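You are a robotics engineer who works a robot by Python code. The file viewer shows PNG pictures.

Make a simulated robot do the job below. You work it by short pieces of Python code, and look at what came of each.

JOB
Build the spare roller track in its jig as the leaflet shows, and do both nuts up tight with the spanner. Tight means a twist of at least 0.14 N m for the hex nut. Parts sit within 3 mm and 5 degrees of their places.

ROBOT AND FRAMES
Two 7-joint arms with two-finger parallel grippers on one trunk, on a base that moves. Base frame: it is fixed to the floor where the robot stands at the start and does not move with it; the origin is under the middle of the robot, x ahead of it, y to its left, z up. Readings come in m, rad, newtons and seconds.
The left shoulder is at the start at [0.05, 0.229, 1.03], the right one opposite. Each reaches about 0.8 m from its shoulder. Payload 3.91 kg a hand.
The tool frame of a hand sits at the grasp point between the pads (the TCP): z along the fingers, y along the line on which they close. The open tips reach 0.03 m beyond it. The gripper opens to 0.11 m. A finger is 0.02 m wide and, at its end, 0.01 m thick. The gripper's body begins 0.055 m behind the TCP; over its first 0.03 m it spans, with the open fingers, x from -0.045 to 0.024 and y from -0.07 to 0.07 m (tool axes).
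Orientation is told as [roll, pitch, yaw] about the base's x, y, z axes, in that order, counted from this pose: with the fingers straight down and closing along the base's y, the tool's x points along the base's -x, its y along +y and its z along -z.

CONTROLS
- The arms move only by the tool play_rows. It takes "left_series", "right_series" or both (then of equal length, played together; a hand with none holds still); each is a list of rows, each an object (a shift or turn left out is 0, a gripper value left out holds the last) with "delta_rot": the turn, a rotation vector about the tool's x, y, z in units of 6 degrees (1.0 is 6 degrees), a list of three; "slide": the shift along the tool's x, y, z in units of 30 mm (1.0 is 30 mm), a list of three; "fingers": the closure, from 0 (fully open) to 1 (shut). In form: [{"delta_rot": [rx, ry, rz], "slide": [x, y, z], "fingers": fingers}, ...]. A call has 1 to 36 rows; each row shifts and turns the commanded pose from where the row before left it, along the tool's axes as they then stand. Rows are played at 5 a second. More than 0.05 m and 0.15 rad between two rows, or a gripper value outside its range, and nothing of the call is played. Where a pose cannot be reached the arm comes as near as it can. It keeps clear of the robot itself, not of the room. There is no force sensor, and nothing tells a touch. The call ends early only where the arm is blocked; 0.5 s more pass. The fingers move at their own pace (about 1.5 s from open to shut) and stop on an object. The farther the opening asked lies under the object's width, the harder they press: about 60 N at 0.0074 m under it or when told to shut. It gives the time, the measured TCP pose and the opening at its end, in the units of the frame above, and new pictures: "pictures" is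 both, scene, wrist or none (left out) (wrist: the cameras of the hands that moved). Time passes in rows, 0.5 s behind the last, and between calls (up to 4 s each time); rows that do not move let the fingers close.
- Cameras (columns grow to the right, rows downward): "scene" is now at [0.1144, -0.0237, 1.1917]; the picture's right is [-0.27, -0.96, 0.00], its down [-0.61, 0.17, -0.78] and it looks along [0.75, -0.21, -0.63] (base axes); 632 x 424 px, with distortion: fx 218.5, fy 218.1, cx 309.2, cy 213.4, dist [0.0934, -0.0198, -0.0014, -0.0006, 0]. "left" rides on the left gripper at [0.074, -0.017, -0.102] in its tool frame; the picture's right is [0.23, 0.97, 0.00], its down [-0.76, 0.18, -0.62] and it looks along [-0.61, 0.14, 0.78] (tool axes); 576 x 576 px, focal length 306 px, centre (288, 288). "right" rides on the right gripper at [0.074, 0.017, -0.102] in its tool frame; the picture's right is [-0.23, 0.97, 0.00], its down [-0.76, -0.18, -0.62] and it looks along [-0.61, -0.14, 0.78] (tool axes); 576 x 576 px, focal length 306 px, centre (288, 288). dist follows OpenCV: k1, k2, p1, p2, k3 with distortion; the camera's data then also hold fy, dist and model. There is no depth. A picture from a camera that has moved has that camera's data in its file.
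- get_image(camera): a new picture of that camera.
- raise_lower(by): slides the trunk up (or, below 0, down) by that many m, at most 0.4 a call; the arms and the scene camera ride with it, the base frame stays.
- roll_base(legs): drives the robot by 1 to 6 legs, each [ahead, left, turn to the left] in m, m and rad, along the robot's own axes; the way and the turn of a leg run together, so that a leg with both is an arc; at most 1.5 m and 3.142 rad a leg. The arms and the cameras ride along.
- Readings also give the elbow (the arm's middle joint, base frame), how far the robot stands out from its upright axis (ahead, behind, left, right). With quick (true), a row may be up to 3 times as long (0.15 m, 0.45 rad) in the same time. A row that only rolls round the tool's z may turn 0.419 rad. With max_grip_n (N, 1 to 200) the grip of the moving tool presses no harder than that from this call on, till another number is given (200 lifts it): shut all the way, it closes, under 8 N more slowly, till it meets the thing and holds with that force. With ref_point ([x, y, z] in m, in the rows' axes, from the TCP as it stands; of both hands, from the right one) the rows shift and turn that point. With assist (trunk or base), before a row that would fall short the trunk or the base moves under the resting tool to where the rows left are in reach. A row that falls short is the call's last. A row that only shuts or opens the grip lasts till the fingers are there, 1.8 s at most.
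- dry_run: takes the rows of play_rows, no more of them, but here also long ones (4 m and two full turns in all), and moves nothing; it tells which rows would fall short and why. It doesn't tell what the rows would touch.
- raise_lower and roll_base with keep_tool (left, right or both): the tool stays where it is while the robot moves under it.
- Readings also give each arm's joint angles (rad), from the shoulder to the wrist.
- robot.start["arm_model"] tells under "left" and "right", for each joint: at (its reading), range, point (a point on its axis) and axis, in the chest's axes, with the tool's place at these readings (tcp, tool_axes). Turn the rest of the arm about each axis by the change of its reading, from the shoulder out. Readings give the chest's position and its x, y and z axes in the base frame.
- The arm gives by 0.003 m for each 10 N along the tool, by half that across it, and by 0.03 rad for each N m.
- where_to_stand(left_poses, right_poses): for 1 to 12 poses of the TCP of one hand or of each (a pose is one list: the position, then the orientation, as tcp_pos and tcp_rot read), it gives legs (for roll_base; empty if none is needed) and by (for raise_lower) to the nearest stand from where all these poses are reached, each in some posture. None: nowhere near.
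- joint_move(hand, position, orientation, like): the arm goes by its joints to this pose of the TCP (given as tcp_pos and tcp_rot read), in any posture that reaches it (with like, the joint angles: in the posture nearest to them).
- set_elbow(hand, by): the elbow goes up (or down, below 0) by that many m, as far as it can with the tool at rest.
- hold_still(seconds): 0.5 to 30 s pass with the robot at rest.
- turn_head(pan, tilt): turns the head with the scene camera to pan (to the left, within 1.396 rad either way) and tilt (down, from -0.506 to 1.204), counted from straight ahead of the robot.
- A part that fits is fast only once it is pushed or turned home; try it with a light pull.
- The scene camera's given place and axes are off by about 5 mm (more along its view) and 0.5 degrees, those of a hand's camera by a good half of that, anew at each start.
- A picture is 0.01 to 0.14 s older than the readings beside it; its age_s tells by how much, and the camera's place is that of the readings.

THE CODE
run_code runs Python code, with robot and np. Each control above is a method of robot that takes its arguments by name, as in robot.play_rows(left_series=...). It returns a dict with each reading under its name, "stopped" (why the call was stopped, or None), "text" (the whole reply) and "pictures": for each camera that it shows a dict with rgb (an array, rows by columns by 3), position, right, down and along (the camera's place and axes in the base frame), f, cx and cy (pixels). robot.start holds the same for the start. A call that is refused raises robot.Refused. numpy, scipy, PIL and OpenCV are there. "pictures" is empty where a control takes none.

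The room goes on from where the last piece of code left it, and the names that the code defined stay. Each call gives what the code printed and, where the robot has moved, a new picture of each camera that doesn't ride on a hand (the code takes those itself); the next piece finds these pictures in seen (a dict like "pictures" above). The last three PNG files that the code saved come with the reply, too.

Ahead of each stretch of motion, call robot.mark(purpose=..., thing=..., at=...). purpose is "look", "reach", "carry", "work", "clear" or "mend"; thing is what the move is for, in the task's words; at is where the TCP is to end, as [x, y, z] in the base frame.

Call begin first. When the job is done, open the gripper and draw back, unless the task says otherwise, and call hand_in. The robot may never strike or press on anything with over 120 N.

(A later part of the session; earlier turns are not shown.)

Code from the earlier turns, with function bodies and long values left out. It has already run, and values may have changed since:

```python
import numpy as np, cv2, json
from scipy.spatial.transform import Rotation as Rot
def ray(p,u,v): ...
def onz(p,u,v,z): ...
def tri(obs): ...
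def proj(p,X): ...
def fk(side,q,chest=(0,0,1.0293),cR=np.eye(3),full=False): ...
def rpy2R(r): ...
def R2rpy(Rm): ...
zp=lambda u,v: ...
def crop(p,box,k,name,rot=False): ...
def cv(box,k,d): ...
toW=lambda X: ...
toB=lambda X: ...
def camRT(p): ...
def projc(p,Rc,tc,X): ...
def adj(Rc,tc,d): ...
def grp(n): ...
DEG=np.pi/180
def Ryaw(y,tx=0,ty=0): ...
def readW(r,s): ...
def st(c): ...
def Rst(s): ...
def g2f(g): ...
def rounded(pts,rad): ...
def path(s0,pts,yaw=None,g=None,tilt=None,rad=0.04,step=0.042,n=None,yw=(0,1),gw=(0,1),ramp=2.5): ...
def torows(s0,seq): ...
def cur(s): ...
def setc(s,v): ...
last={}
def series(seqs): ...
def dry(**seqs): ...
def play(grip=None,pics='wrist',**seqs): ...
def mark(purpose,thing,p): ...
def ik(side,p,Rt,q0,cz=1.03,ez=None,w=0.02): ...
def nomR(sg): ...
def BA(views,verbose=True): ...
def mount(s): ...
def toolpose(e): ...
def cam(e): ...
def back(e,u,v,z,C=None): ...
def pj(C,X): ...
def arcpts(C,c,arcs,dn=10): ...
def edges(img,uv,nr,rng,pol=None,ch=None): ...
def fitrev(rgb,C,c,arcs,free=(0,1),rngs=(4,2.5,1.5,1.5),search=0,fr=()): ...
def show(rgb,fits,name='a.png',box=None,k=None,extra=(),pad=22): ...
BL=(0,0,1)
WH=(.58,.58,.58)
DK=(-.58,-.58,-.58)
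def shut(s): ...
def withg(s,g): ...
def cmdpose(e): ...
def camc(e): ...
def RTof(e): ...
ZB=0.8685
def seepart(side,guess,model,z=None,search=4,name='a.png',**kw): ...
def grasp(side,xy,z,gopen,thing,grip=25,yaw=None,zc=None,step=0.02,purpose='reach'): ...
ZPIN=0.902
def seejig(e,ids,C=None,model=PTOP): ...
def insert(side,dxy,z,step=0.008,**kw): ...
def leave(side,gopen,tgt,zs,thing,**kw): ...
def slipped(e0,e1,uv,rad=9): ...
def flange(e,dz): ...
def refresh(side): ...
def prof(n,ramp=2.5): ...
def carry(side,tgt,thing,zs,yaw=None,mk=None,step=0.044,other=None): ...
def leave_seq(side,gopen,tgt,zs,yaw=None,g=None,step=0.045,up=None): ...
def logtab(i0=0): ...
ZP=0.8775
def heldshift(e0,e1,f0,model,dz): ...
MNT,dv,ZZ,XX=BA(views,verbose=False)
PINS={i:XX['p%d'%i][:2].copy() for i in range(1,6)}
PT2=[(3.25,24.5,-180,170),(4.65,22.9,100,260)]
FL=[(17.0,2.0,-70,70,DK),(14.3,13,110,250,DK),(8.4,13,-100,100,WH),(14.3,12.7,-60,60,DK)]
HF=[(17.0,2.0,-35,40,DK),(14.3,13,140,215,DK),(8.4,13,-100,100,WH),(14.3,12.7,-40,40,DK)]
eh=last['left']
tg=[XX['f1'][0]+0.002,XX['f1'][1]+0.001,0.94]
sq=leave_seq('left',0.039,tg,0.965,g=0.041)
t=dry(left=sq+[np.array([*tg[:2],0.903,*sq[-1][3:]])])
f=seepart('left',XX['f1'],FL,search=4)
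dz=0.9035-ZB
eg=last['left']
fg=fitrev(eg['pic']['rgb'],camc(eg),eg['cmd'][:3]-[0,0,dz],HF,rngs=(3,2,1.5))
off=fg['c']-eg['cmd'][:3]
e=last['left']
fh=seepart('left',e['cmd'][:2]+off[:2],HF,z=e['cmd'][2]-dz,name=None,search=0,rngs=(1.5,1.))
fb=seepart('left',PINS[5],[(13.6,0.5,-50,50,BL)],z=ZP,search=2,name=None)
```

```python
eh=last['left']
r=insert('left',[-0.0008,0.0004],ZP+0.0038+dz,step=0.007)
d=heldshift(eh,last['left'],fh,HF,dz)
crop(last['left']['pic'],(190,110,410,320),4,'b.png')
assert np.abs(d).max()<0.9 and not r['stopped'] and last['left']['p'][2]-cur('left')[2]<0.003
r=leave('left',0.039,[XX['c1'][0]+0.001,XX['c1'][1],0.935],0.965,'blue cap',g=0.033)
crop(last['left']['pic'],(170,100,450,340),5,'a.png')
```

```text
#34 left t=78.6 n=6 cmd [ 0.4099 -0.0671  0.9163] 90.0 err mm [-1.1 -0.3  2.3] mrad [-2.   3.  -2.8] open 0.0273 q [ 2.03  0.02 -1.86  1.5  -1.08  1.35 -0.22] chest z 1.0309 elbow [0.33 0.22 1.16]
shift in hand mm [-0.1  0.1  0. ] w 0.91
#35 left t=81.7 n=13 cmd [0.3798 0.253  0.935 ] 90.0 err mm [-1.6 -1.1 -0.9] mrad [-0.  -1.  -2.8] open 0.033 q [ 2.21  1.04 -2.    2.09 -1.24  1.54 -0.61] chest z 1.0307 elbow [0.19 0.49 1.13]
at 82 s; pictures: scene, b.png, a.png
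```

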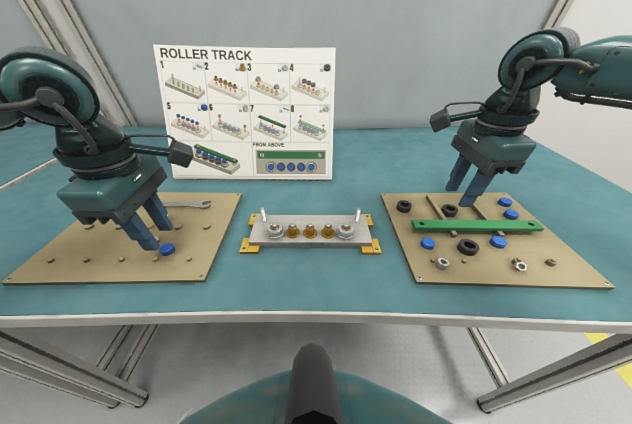

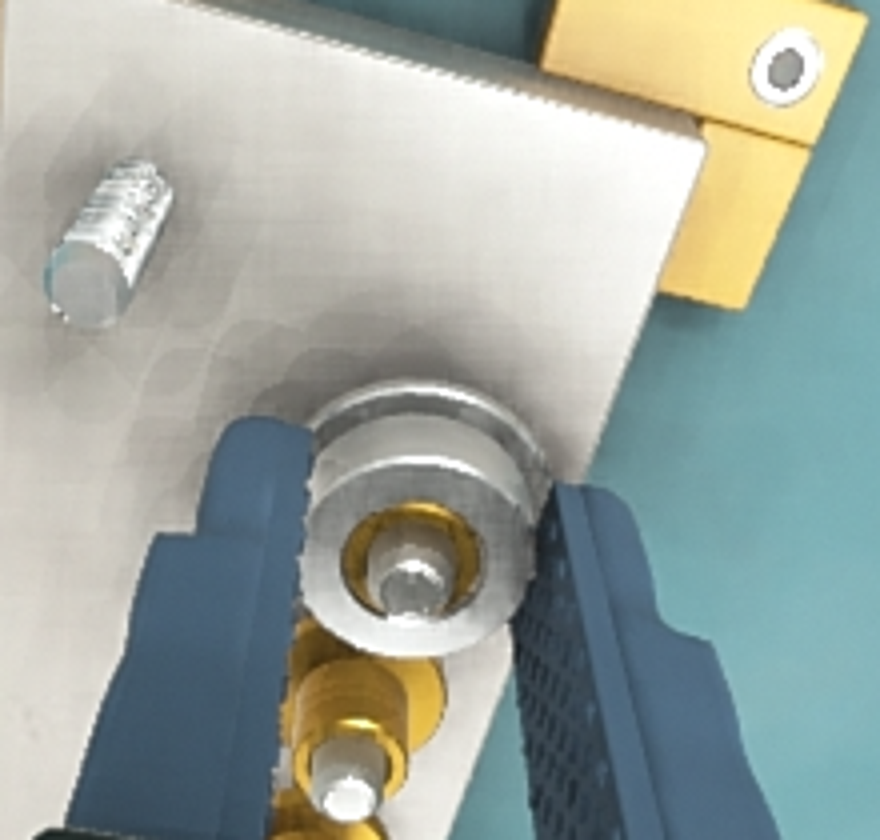

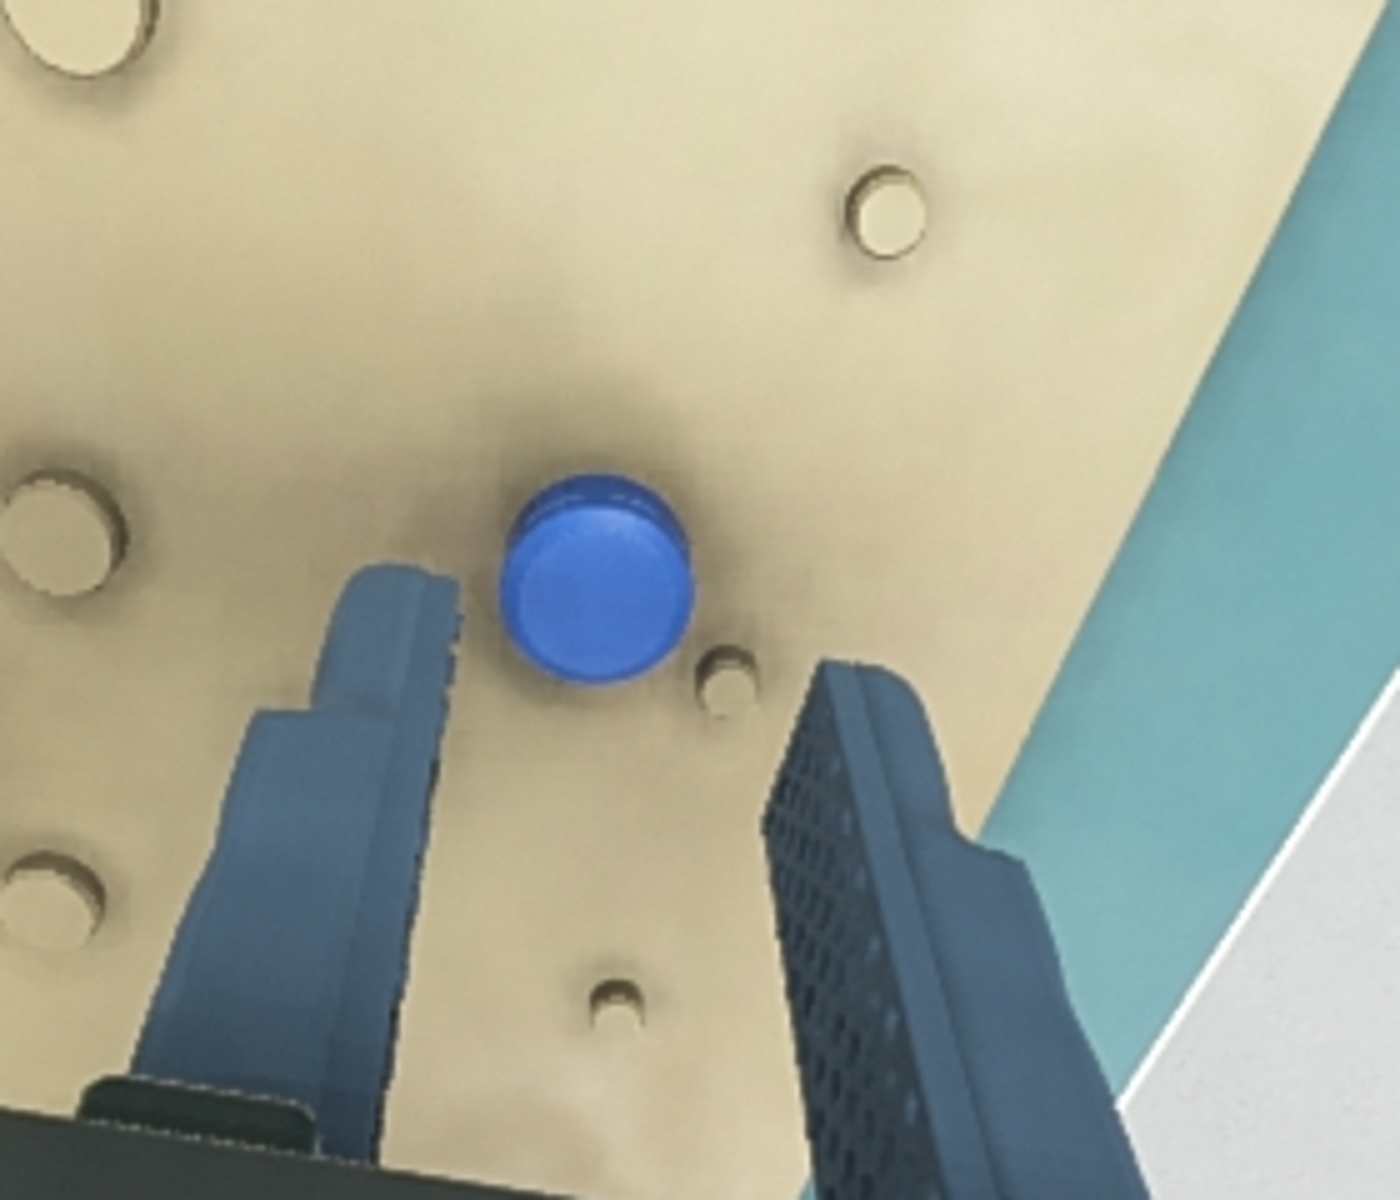

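```python
e=refresh('right')
KR=[(14.2,13,100,260),(8.55,13,-180,170,WH),(14.0,13,-80,80,DK)]
f=seepart('right',XX['k2'],KR,search=3,name=None)
rib=[back(e,100+u/3.5,v/3.5,0.878,camc(e)) for u,v in ((400,680),(1003,548))]; print(rib)
assert min(q[1] for q in rib)-f['c'][1]>0.0125
r=grasp('right',f['c'][:2],0.9025,0.037,'black roller')
assert 0.026<last['right']['open']<0.030
dz=0.9025-ZB; eg=last['right']
HK=[(14.2,13,135,225,WH),(8.55,13,-180,170),(14.0,13,-40,40),(14.2,0.3,-35,35,WH)]
fg=fitrev(eg['pic']['rgb'],camc(eg),eg['cmd'][:3]-[0,0,dz],HK[:3],rngs=(3,2,1.5)); off=fg['c']-eg['cmd'][:3]; print(off); show(eg['pic']['rgb'],[fg],'b.png',k=6)
r=carry('right',[PINS[2][0]-0.001-off[0],PINS[2][1]-off[1],ZPIN+0.004+dz],'black roller',0.96)
e=last['right']; fh=seepart('right',e['cmd'][:2]+off[:2],HK,z=e['cmd'][2]-dz,name=None,search=0,rngs=(1.5,1.))
fs,dj=seejig(e,[1],model=PT2)
fb=seepart('right',PINS[2]+dj,[(13.6,0.5,-70,-30,BL),(13.6,0.5,30,70,BL)],z=ZP,search=0,name=None)
show(e['pic']['rgb'],[fh,fb]+fs,pad=50,k=5)
print('correction',(PINS[2]+dj-fh['c'][:2])*1e3,(fb['c']-fh['c'])[:2]*1e3,'by grasp picture',(fb['c']-e['cmd'][:3]-off)[:2]*1e3)
```

```text
#36 right rest err mm [1.5 0.1 1.8] [0.8 1.8 2.8] age 0.017 0.035
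part [ 0.4772 -0.2927  0.8685] from cmd mm [  0.8   1.1 -71.5] rms 0.16 w 0.95
[array([ 0.438, -0.274,  0.878]), array([ 0.5307, -0.2752,  0.878 ])]
#37 right t=83.4 n=3 cmd [ 0.4772 -0.2927  0.9025] -90.0 err mm [ 2.5  0.  -0.4] mrad [2.  1.  4.8] open 0.0281 q [ 2.    0.93 -1.96  1.67 -1.33  1.51 -0.89] chest z 1.0307 elbow [ 0.24 -0.47  1.1 ]
[-0.     -0.0004 -0.034 ]
box (248, 201, 333, 297) k 6
#38 right t=86.3 n=13 cmd [0.4106 0.0334 0.94  ] -90.0 err mm [ 1.  -0.9  1. ] mrad [2.  1.  4.8] open 0.0281 q [ 2.05  0.14 -1.81  1.58 -1.09  1.42 -0.23] chest z 1.0309 elbow [ 0.33 -0.25  1.17]
part [0.4107 0.0329 0.906 ] from cmd mm [  0.1  -0.5 -34. ] rms 0.14 w 0.8
 pin 1 [-2.14  1.43] 0.25
part [0.4099 0.034  0.8775] from cmd mm [ -0.7   0.6 -62.5] rms 0.12 w 1.0
box (212, 106, 362, 325) k 5
correction [-1.3124  1.6084] [-0.7894  1.1143] by grasp picture [-0.6187  0.9353]
at 86 s; pictures: scene, b.png, a.png
```

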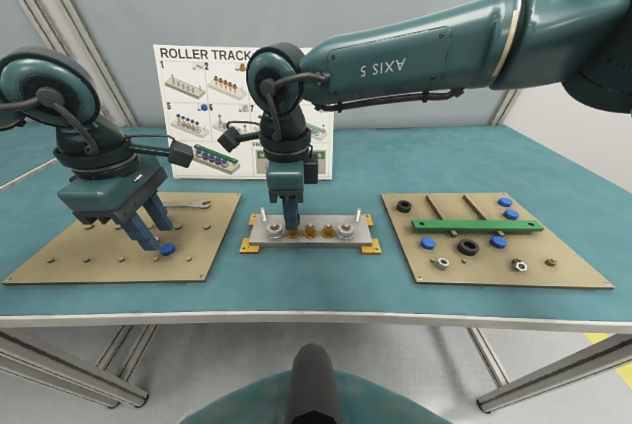

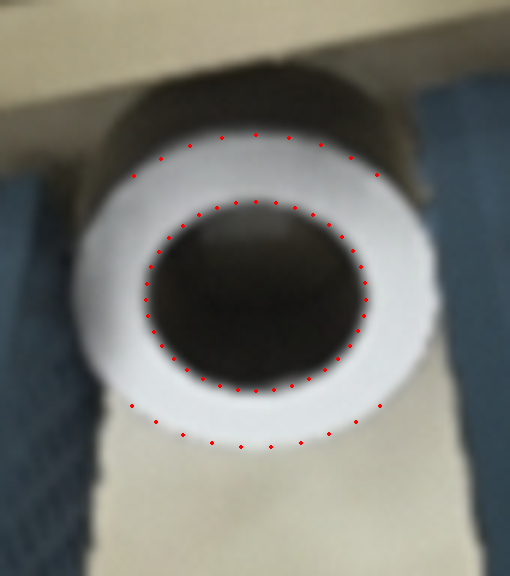

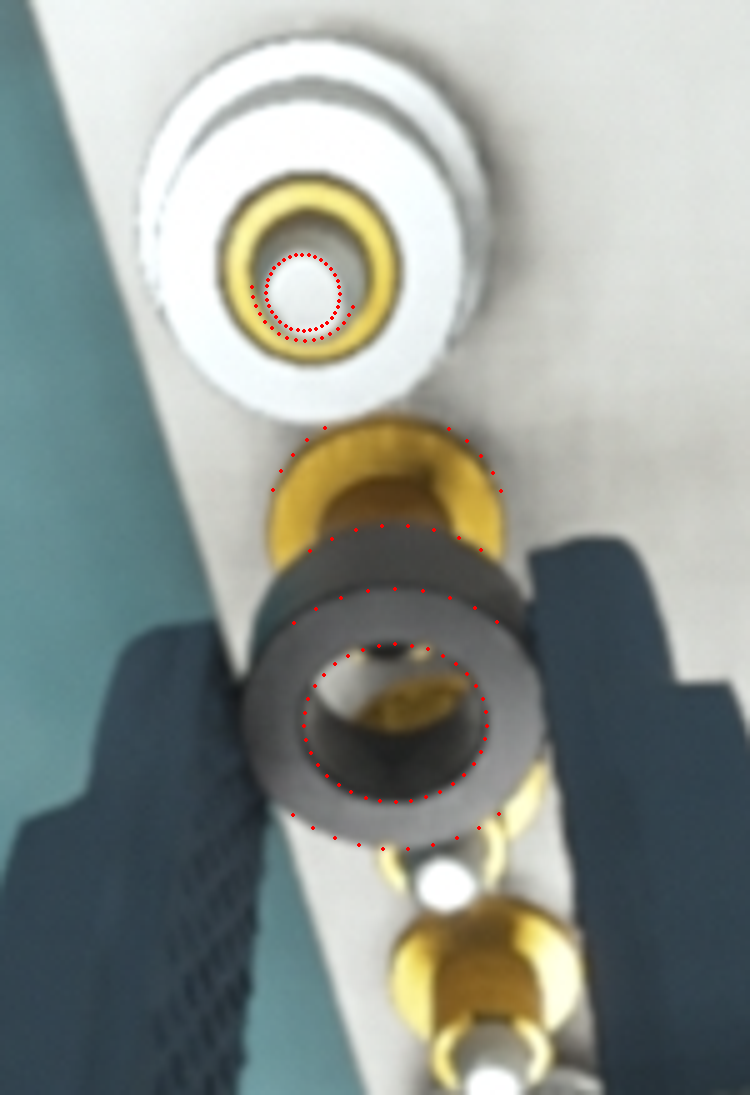

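```python
eh=last['right']
r=insert('right',[-0.0009,0.0012],ZP+0.004+dz,step=0.007)
d=heldshift(eh,last['right'],fh,HK[:3],dz)
crop(last['right']['pic'],(180,110,400,320),4,'b.png')
assert np.abs(d).max()<0.9 and not r['stopped'] and last['right']['p'][2]-cur('right')[2]<0.003
r=leave('right',0.039,[XX['k3'][0]-0.001,XX['k3'][1],0.94],0.965,'black roller',yaw=-145*DEG,g=0.04)
KR2=[(14.2,13,100,260,WH),(8.55,13,-180,170),(14.2,0.3,-70,70,WH)]
f=seepart('right',XX['k3'],KR2,search=4,name=None)
def foot(side,xy,z,g,yaw=None,th=0.011):
    e=last[side]; Rm=Ryaw(e['cmd'][3] if yaw is None else yaw); out=[]
    for sg in (-1,1):
        c=np.array([[-.01,g/2],[.01,g/2],[.01,g/2+th],[-.01,g/2+th],[-.01,g/2]])*[1,sg]
        P=np.vstack([np.linspace(c[i],c[i+1],9) for i in range(4)]); out.append(pj(camc(e),np.c_[P,np.zeros(len(P))]@Rm.T+[xy[0],xy[1],z]))
    return out
show(last['right']['pic']['rgb'],[f],extra=foot('right',f['c'],0.873,0.037),pad=40,k=6)
```

```text
#39 right t=87.9 n=6 cmd [0.4097 0.0346 0.9155] -90.0 err mm [ 1.1 -1.1 -0.7] mrad [1.  2.  2.8] open 0.0281 q [ 2.01  0.13 -1.84  1.6  -1.13  1.37 -0.21] chest z 1.0309 elbow [ 0.33 -0.25  1.16]
shift in hand mm [-0.3  0.1  0. ] w 0.86
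#40 right t=91.4 n=14 cmd [ 0.3774 -0.2775  0.94  ] -145.0 err mm [ 0.4 -0.2  0.1] mrad [-0.2 -1.4  3.7] open 0.0391 q [ 2.31  1.1  -2.1   2.07 -1.23  1.56  0.26] chest z 1.0295 elbow [ 0.17 -0.5   1.13]
part [ 0.3781 -0.2766  0.8685] from cmd mm [  0.8   0.8 -71.5] rms 0.13 w 0.88
box (195, 138, 382, 276) k 6
at 91 s; pictures: scene, b.png, a.png
```

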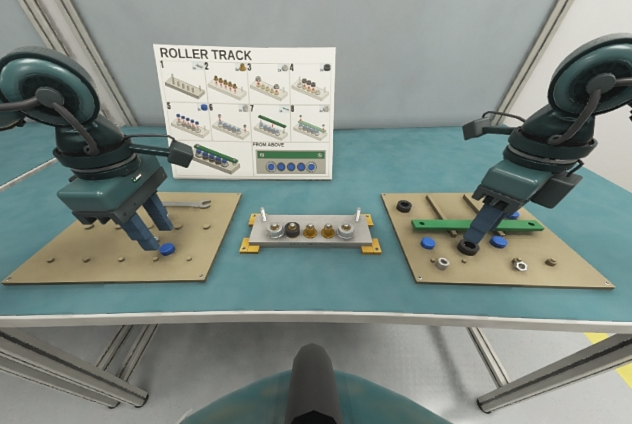

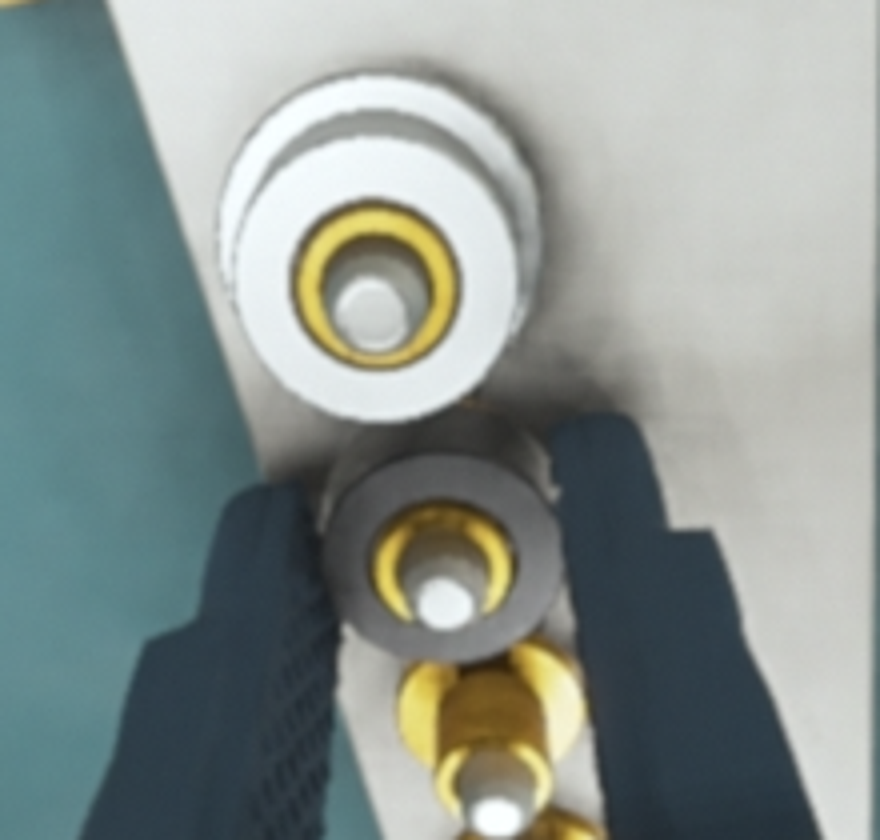

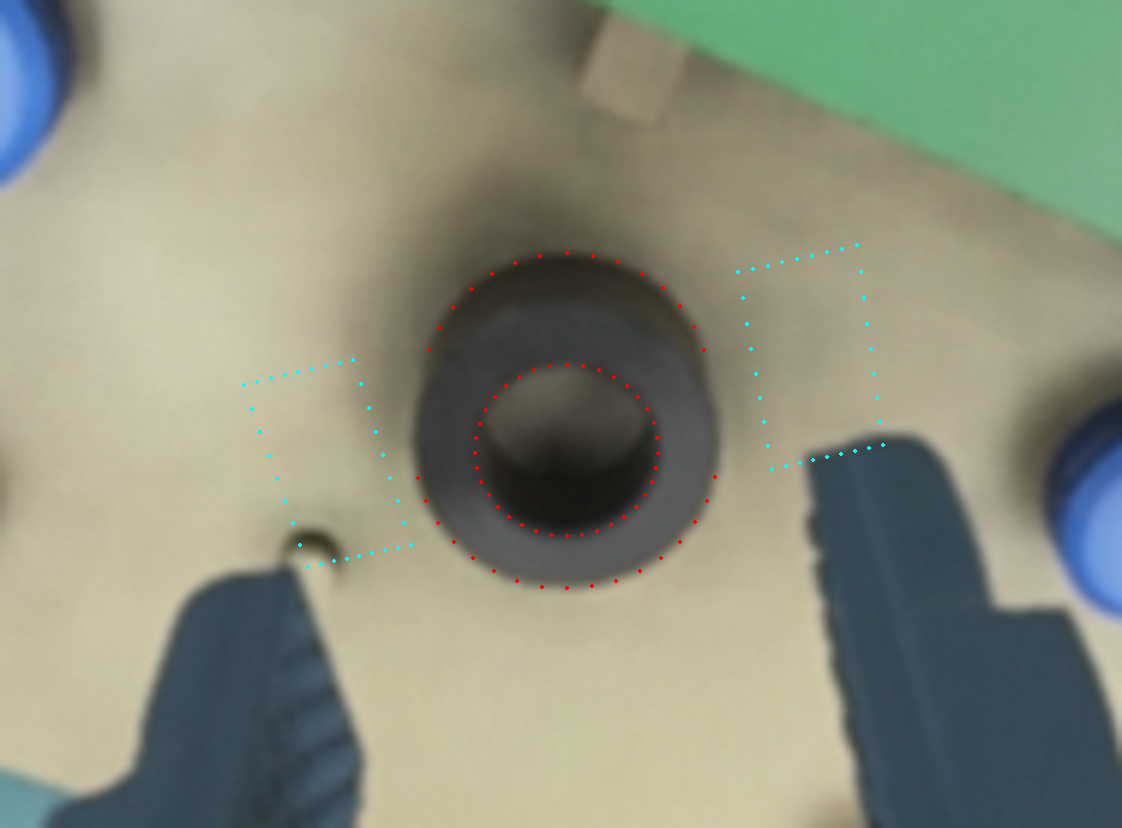

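```python
def inhand(side,dz,model,name='b.png'):
    eg=last[side]; fg=fitrev(eg['pic']['rgb'],camc(eg),eg['cmd'][:3]-[0,0,dz],model,rngs=(3,2,1.5))
    off=fg['c']-eg['cmd'][:3]; print('in hand',off,'w',round(fg['w'],2))
    if name: show(eg['pic']['rgb'],[fg],name,k=5)
    return Rot.from_euler('z',-eg['cmd'][3]).apply(off)
rotz=lambda a,v:Rot.from_euler('z',a).apply(v)
r=grasp('right',f['c'][:2],0.9035,0.037,'black roller',yaw=-160*DEG)
assert 0.026<last['right']['open']<0.030
dz=0.9035-ZB
off=rotz(-90*DEG,inhand('right',dz,HK))
r=carry('right',[PINS[3][0]-0.0014-off[0],PINS[3][1]+0.0007-off[1],ZPIN+0.004+dz],'black roller',0.96,yaw=-90*DEG)
e=last['right']; fh=seepart('right',e['cmd'][:2]+off[:2],HK,z=e['cmd'][2]-dz,name=None,search=0,rngs=(1.5,1.))
fs,dj=seejig(e,[2],model=PT2)
fb=seepart('right',PINS[3]+dj,[(13.6,0.5,-70,-30,BL),(13.6,0.5,30,70,BL)],z=ZP,search=0,name=None)
show(e['pic']['rgb'],[fh,fb]+fs,pad=50,k=4)
print('correction',(PINS[3]+dj-fh['c'][:2])*1e3,(fb['c']-fh['c'])[:2]*1e3,'by grasp picture',(fb['c']-e['cmd'][:3]-off)[:2]*1e3)
```

```text
#41 right t=93.7 n=6 cmd [ 0.3781 -0.2766  0.9035] -160.0 err mm [0.2 0.  0.5] mrad [ 1.3 -0.6 -1.5] open 0.0274 q [ 2.24  1.11 -2.14  2.1  -1.3   1.48  0.55] chest z 1.0295 elbow [ 0.18 -0.5   1.12]
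in hand [ 0.0002 -0.0001 -0.035 ] w 0.65
box (248, 186, 333, 295) k 5
#42 right t=97.0 n=15 cmd [0.4093 0.0002 0.941 ] -90.0 err mm [0.6 0.6 0.3] mrad [-4.  -0.   2.8] open 0.0273 q [ 2.05  0.24 -1.81  1.67 -1.11  1.42 -0.24] chest z 1.0296 elbow [ 0.32 -0.28  1.17]
part [0.4096 0.0001 0.906 ] from cmd mm [  0.3  -0.1 -35. ] rms 0.13 w 0.82
 pin 2 [-1.81  1.16] 0.23
part [0.4093 0.0004 0.8775] from cmd mm [ -0.    0.1 -63.5] rms 0.08 w 0.99
box (213, 106, 362, 323) k 4
correction [-0.5151  0.715 ] [-0.2869  0.2572] by grasp picture [-0.1867  0.0055]
at 97 s; pictures: scene, b.png, a.png
```

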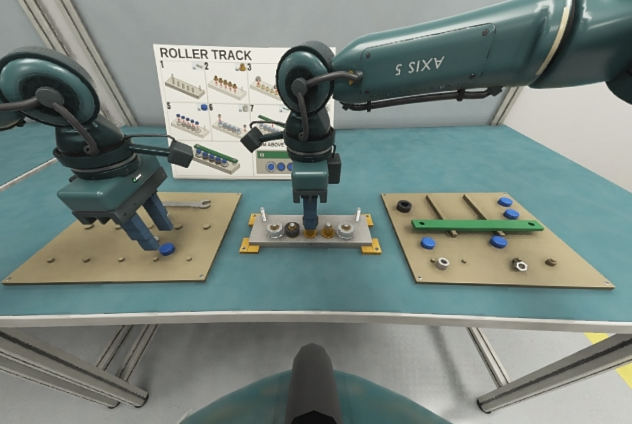

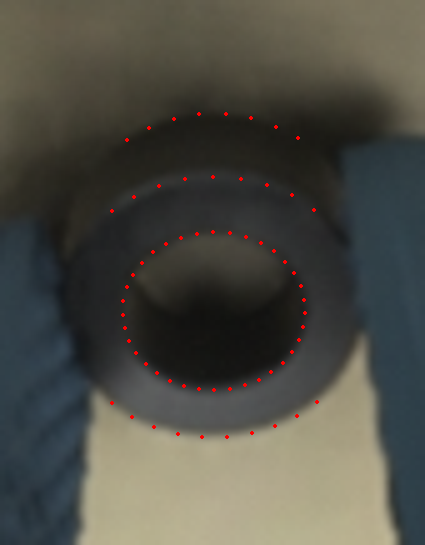

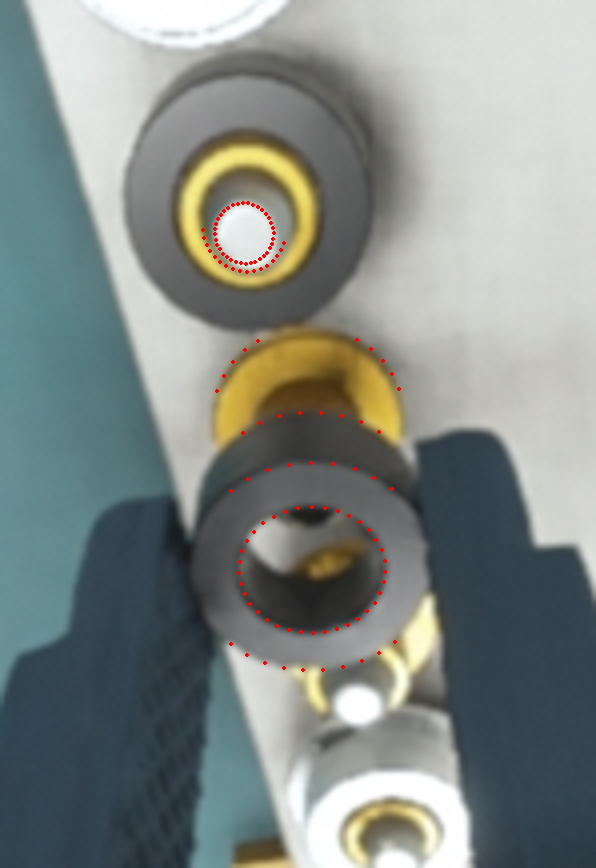

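```python
eh=last['right']
r=insert('right',[-0.0003,0.0004],ZP+0.004+dz,step=0.007)
d=heldshift(eh,last['right'],fh,HK[:3],dz)
crop(last['right']['pic'],(180,110,400,320),4,'b.png')
assert np.abs(d).max()<0.9 and not r['stopped'] and last['right']['p'][2]-cur('right')[2]<0.003
r=leave('right',0.039,[XX['k1'][0]-0.001,XX['k1'][1]+0.001,0.94],0.965,'black roller')
f=seepart('right',XX['k1'],KR2,search=4,name=None)
show(last['right']['pic']['rgb'],[f],extra=foot('right',f['c'],0.873,0.037),pad=40,k=5)
```

```text
#43 right t=98.5 n=6 cmd [0.409  0.0006 0.9165] -90.0 err mm [ 1.  -0.5  2. ] mrad [-5.  -2.  -0.2] open 0.0273 q [ 2.02  0.24 -1.84  1.69 -1.16  1.38 -0.22] chest z 1.0297 elbow [ 0.33 -0.28  1.16]
shift in hand mm [ 0.3 -0.1  0. ] w 0.86
#44 right t=101.3 n=11 cmd [ 0.4919 -0.2055  0.94  ] -90.0 err mm [ 2.5 -1.7 -0.2] mrad [-1.  -2.   1.8] open 0.039 q [ 2.02  0.7  -1.9   1.59 -1.23  1.54 -0.74] chest z 1.0302 elbow [ 0.28 -0.41  1.13]
part [ 0.4923 -0.2044  0.8685] from cmd mm [  0.3   1.1 -71.5] rms 0.06 w 0.82
box (196, 138, 382, 275) k 5
at 101 s; pictures: scene, b.png, a.png
```

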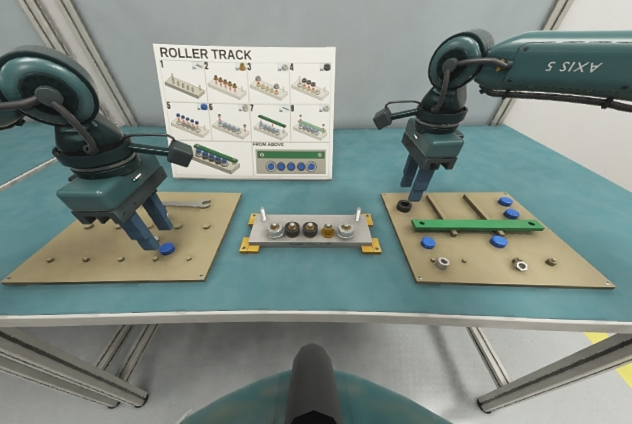

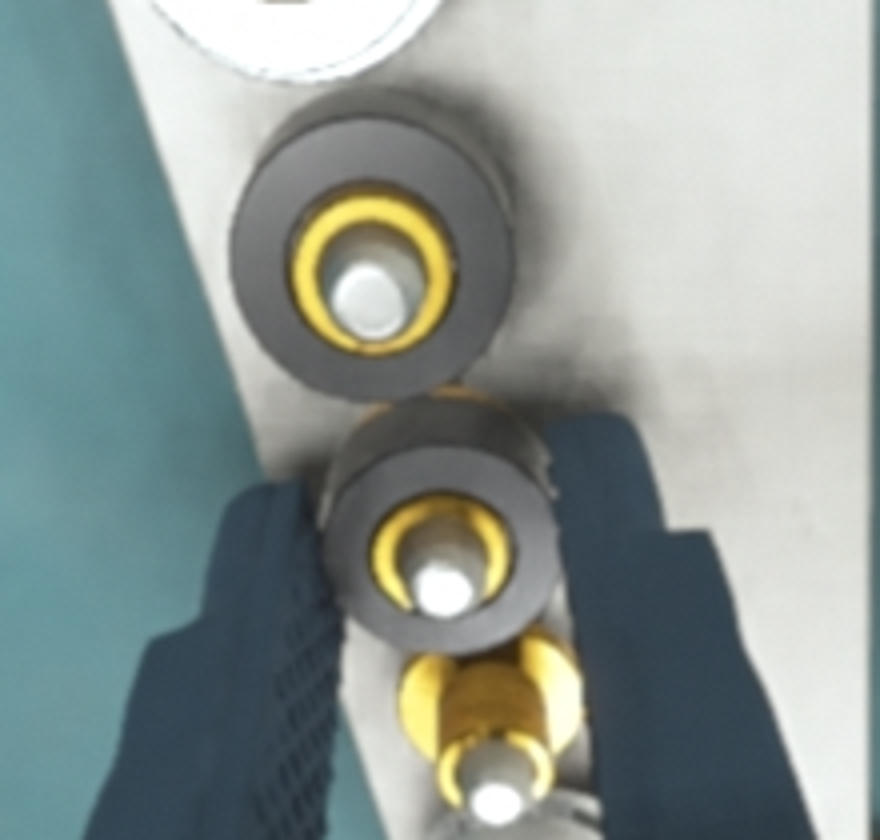

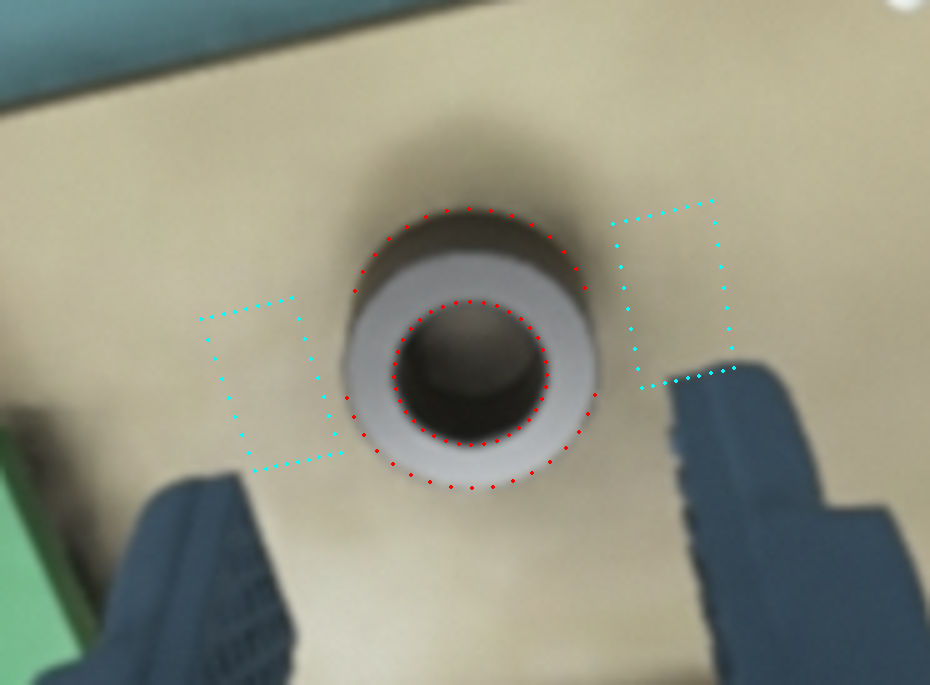

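```python
r=grasp('right',f['c'][:2],0.9025,0.037,'black roller')
assert 0.026<last['right']['open']<0.030
dz=0.9025-ZB
off=rotz(-90*DEG,inhand('right',dz,HK,name=None))
r=carry('right',[PINS[4][0]-0.0014-off[0],PINS[4][1]+0.0007-off[1],ZPIN+0.004+dz],'black roller',0.96)
e=last['right']; fh=seepart('right',e['cmd'][:2]+off[:2],HK,z=e['cmd'][2]-dz,name=None,search=0,rngs=(1.5,1.))
fs,dj=seejig(e,[3,2],model=PT2)
fb=seepart('right',PINS[4]+dj,[(13.6,0.5,-70,-30,BL),(13.6,0.5,30,70,BL)],z=ZP,search=0,name=None)
show(e['pic']['rgb'],[fh,fb]+fs,pad=50,k=4)
print('correction',(PINS[4]+dj-fh['c'][:2])*1e3,(fb['c']-fh['c'])[:2]*1e3,'by grasp picture',(fb['c']-e['cmd'][:3]-off)[:2]*1e3)
```

```text
#45 right t=103.0 n=3 cmd [ 0.4923 -0.2044  0.9025] -90.0 err mm [1.4 0.1 0.6] mrad [-4.   0.  -1.2] open 0.0276 q [ 1.97  0.7  -1.94  1.62 -1.27  1.46 -0.72] chest z 1.0305 elbow [ 0.28 -0.41  1.12]
in hand [ 0.0001 -0.0008 -0.034 ] w 0.84
#46 right t=105.3 n=10 cmd [ 0.4088 -0.0323  0.94  ] -90.0 err mm [-0.2 -0.7 -1.1] mrad [-0.  -1.  -0.2] open 0.0276 q [ 2.05  0.35 -1.82  1.75 -1.14  1.43 -0.26] chest z 1.0313 elbow [ 0.32 -0.32  1.16]
part [ 0.409  -0.0331  0.906 ] from cmd mm [  0.1  -0.8 -34. ] rms 0.14 w 0.79
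 pin 3 [-1.66  0.94] 0.18
 pin 2 [-1.72  0.62] 0.42
part [ 0.409  -0.034   0.8775] from cmd mm [  0.1  -1.7 -62.5] rms 0.12 w 0.99
box (191, 19, 363, 326) k 4
correction [-0.3624  0.086 ] [-0.0289 -0.8965] by grasp picture [ 0.04   -0.9003]
at 105 s; pictures: scene, a.png
```

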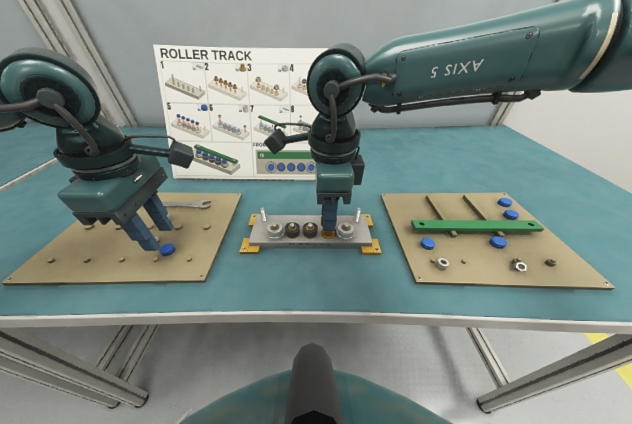

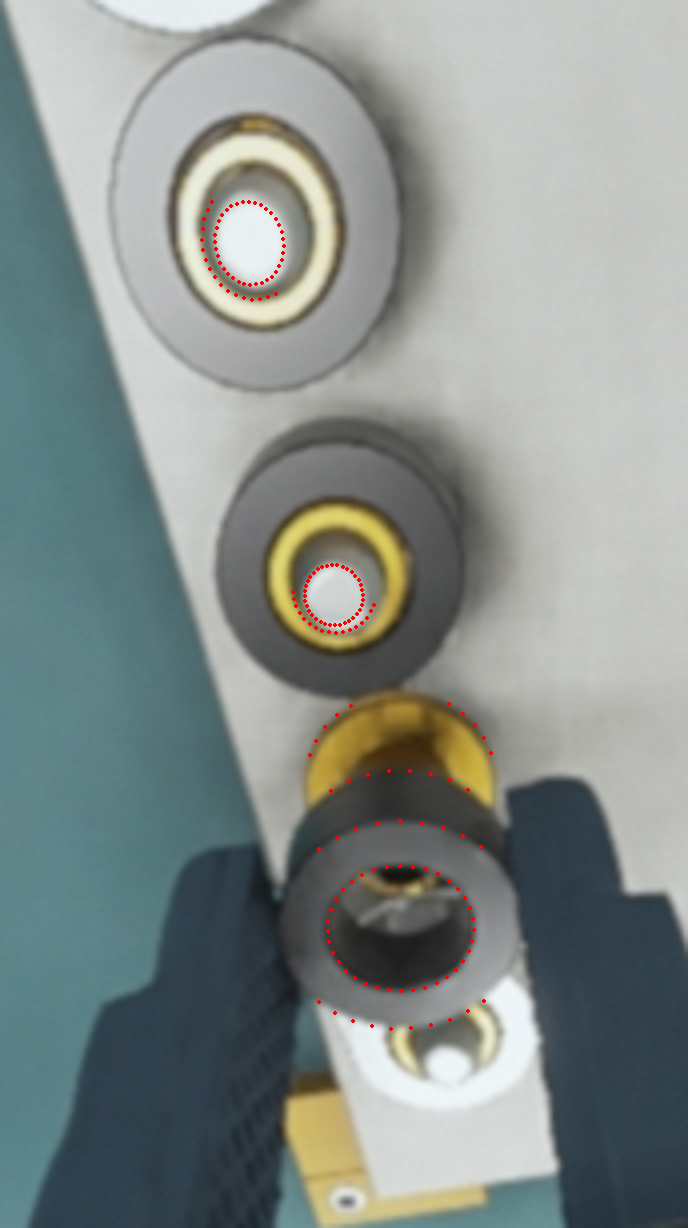

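```python
eh=last['right']
r=insert('right',[-0.0001,-0.0005],ZP+0.0035+dz,step=0.007)
d=heldshift(eh,last['right'],fh,HK[:3],dz)
crop(last['right']['pic'],(180,110,400,320),4,'b.png')
assert np.abs(d).max()<0.9 and not r['stopped'] and last['right']['p'][2]-cur('right')[2]<0.003
r=leave('right',0.039,[XX['c2'][0]-0.001,XX['c2'][1]+0.001,0.935],0.965,'blue cap',yaw=-155*DEG,g=0.032)
RD=(.7,.4,-.6)
CAP=[(11,0.3,-80,80,RD),(11,8,100,260,RD)]
f=seepart('right',XX['c2'],CAP,search=4,name=None,fr=[((0,1),0),(1,1)]); print(f['arcs'])
show(last['right']['pic']['rgb'],[f],extra=foot('right',f['c'],0.873,0.031),pad=40,k=5)
e=refresh('left')
f=seepart('left',XX['c1'],CAP,search=4,name=None,fr=[((0,1),0),(1,1)]); print(f['arcs'])
show(last['left']['pic']['rgb'],[f],'c.png',extra=foot('left',f['c'],0.8725,0.030,yaw=125*DEG),pad=20,k=8)
```

```text
#47 right t=106.6 n=6 cmd [ 0.4087 -0.0328  0.915 ] -90.0 err mm [ 0.5 -0.4  1.2] mrad [-0.  -1.  -0.2] open 0.0276 q [ 2.02  0.35 -1.85  1.77 -1.18  1.39 -0.24] chest z 1.0314 elbow [ 0.32 -0.32  1.15]
shift in hand mm [-0.3  0.3  0. ] w 0.86
#48 right t=110.7 n=15 cmd [ 0.3878 -0.2142  0.935 ] -155.0 err mm [ 0.5 -0.5  0. ] mrad [ 5.5  4.8 -1.7] open 0.0317 q [ 2.26  0.89 -2.08  2.04 -1.17  1.44  0.58] chest z 1.0298 elbow [ 0.22 -0.46  1.15]
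part [ 0.3884 -0.2147  0.8685] from cmd mm [  0.7  -0.5 -66.5] rms 0.04 w 0.81
[[np.float64(10.755247636484894), 0.3, -80, 80, (0.7, 0.4, -0.6)], [np.float64(10.755247636484894), np.float64(9.304195090271458), 100, 260, (0.7, 0.4, -0.6)]]
box (202, 143, 380, 275) k 5
#49 left rest err mm [-0.3 -1.  -0.5] [ 2.  -4.4 -3. ] age 0.05 0.037
part [0.3821 0.2554 0.8685] from cmd mm [  2.3   2.4 -66.5] rms 0.03 w 1.0
[[np.float64(10.79984240321398), 0.3, -80, 80, (0.7, 0.4, -0.6)], [np.float64(10.79984240321398), np.float64(9.645761126836744), 100, 260, (0.7, 0.4, -0.6)]]
box (221, 162, 357, 264) k 8
at 111 s; pictures: scene, b.png, a.png, c.png
```

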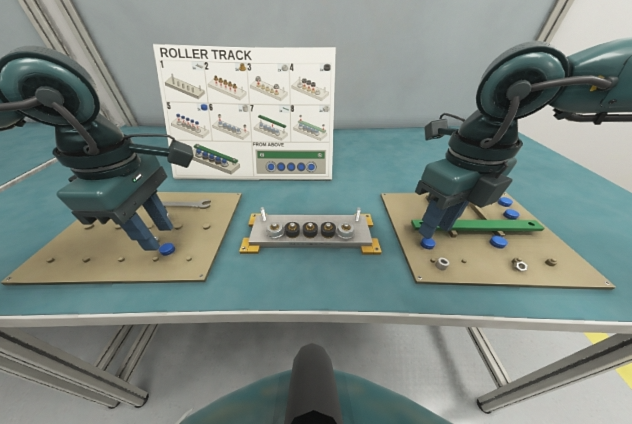

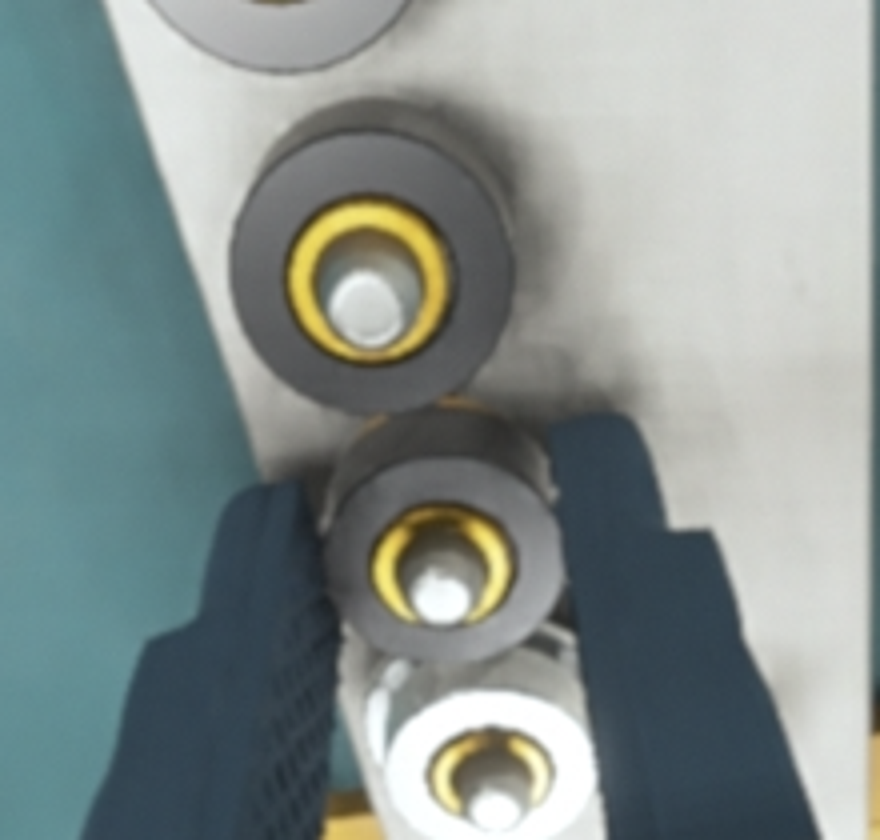

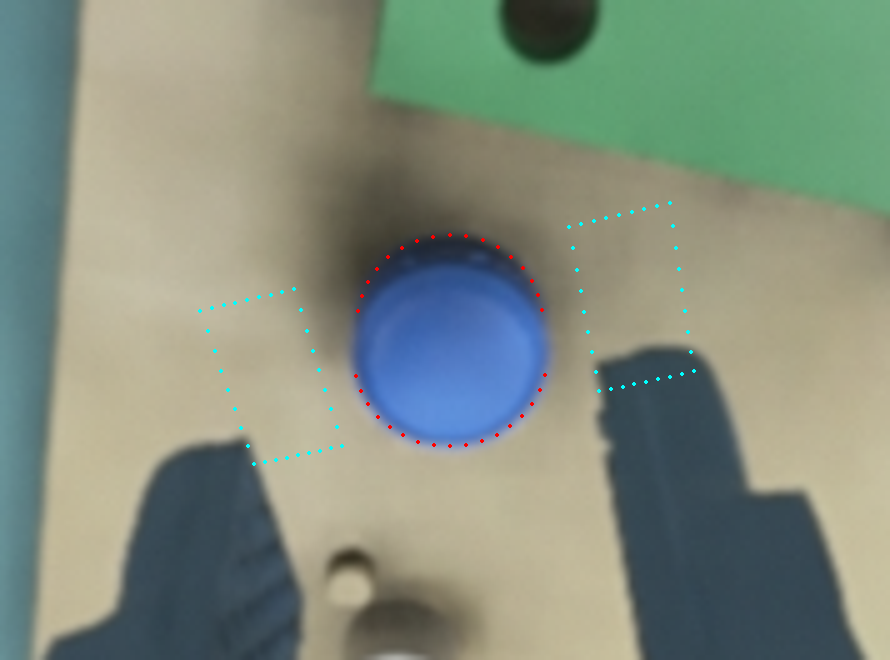

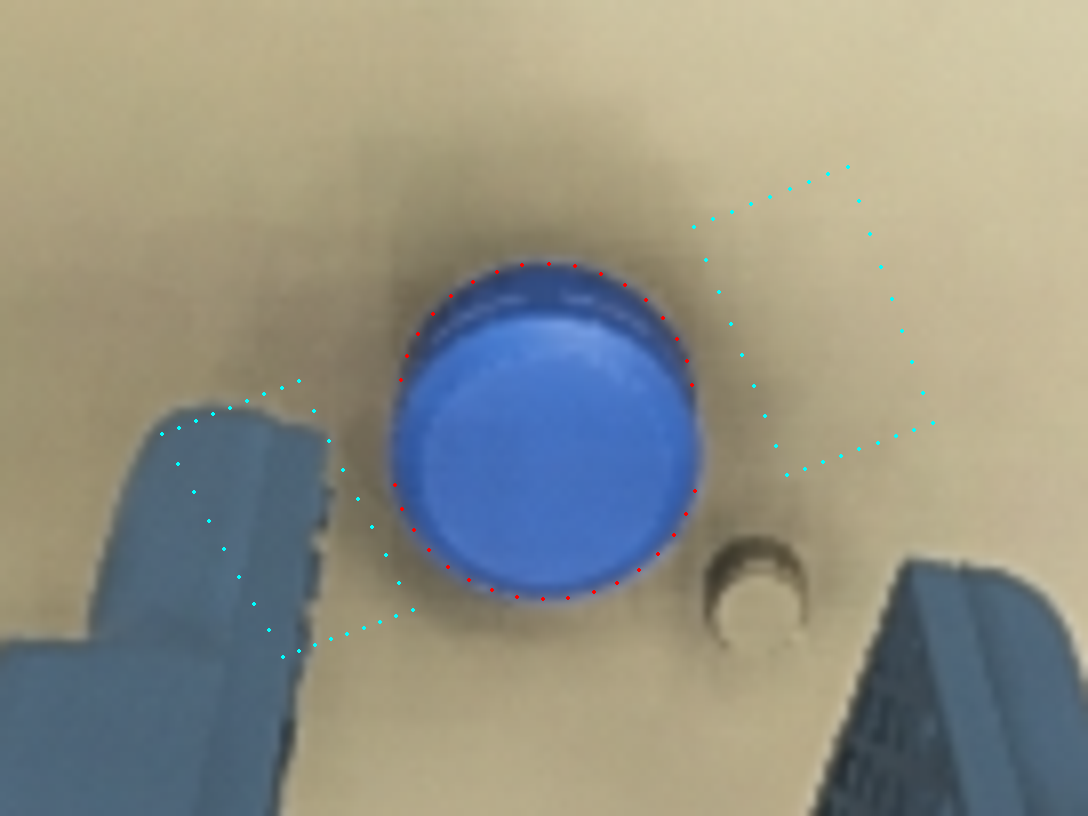

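```python
CAP=[(10.8,0.3,-80,80,RD),(10.8,9.5,100,260,RD)]
HC=[(10.8,0.3,-40,40,RD),(10.8,9.5,140,220,RD)]
r=grasp('left',f['c'][:2]-[0.0003,0.0003],0.9015,0.030,'blue cap',yaw=122*DEG,grip=50)
assert 0.018<last['left']['open']<0.023
dz=0.9015-ZB
off=rotz(90*DEG,inhand('left',dz,HC))
r=carry('left',[PINS[1][0]+0.001-off[0],PINS[1][1]-off[1],ZPIN+0.004+dz],'blue cap',0.96,yaw=90*DEG)
e=last['left']; fh=seepart('left',e['cmd'][:2]+off[:2],HC,z=e['cmd'][2]-dz,name=None,search=0,rngs=(2,1.))
fs,dj=seejig(e,[2,3],model=PT2)
show(e['pic']['rgb'],[fh]+fs,pad=50,k=4)
print('correction',(PINS[1]+dj-fh['c'][:2])*1e3)
```

```text
#50 left t=113.1 n=10 cmd [0.3818 0.2551 0.9015] 122.0 err mm [-1.7 -1.3 -0.9] mrad [ 4.2  2.6 -3.3] open 0.0205 q [ 2.18  1.04 -2.08  2.1  -1.3   1.46 -0.05] chest z 1.0303 elbow [0.2  0.49 1.12]
in hand [ 0.      0.0004 -0.033 ] w 0.83
box (256, 196, 329, 289) k 5
#51 left t=115.6 n=10 cmd [0.4132 0.0662 0.939 ] 90.0 err mm [-1.2 -0.7  0.1] mrad [ 1.   1.  -0.8] open 0.0201 q [ 2.1   0.44 -1.88  1.81 -1.12  1.41 -0.31] chest z 1.0281 elbow [0.3  0.34 1.17]
part [0.4134 0.0662 0.906 ] from cmd mm [  0.2  -0.  -33. ] rms 0.25 w 0.93
 pin 2 [ 1.17 -0.5 ] 0.32
 pin 3 [ 1.18 -0.61] 0.48
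box (228, 18, 400, 316) k 4
correction [ 0.1226 -0.226 ]
at 116 s; pictures: scene, b.png, a.png
```

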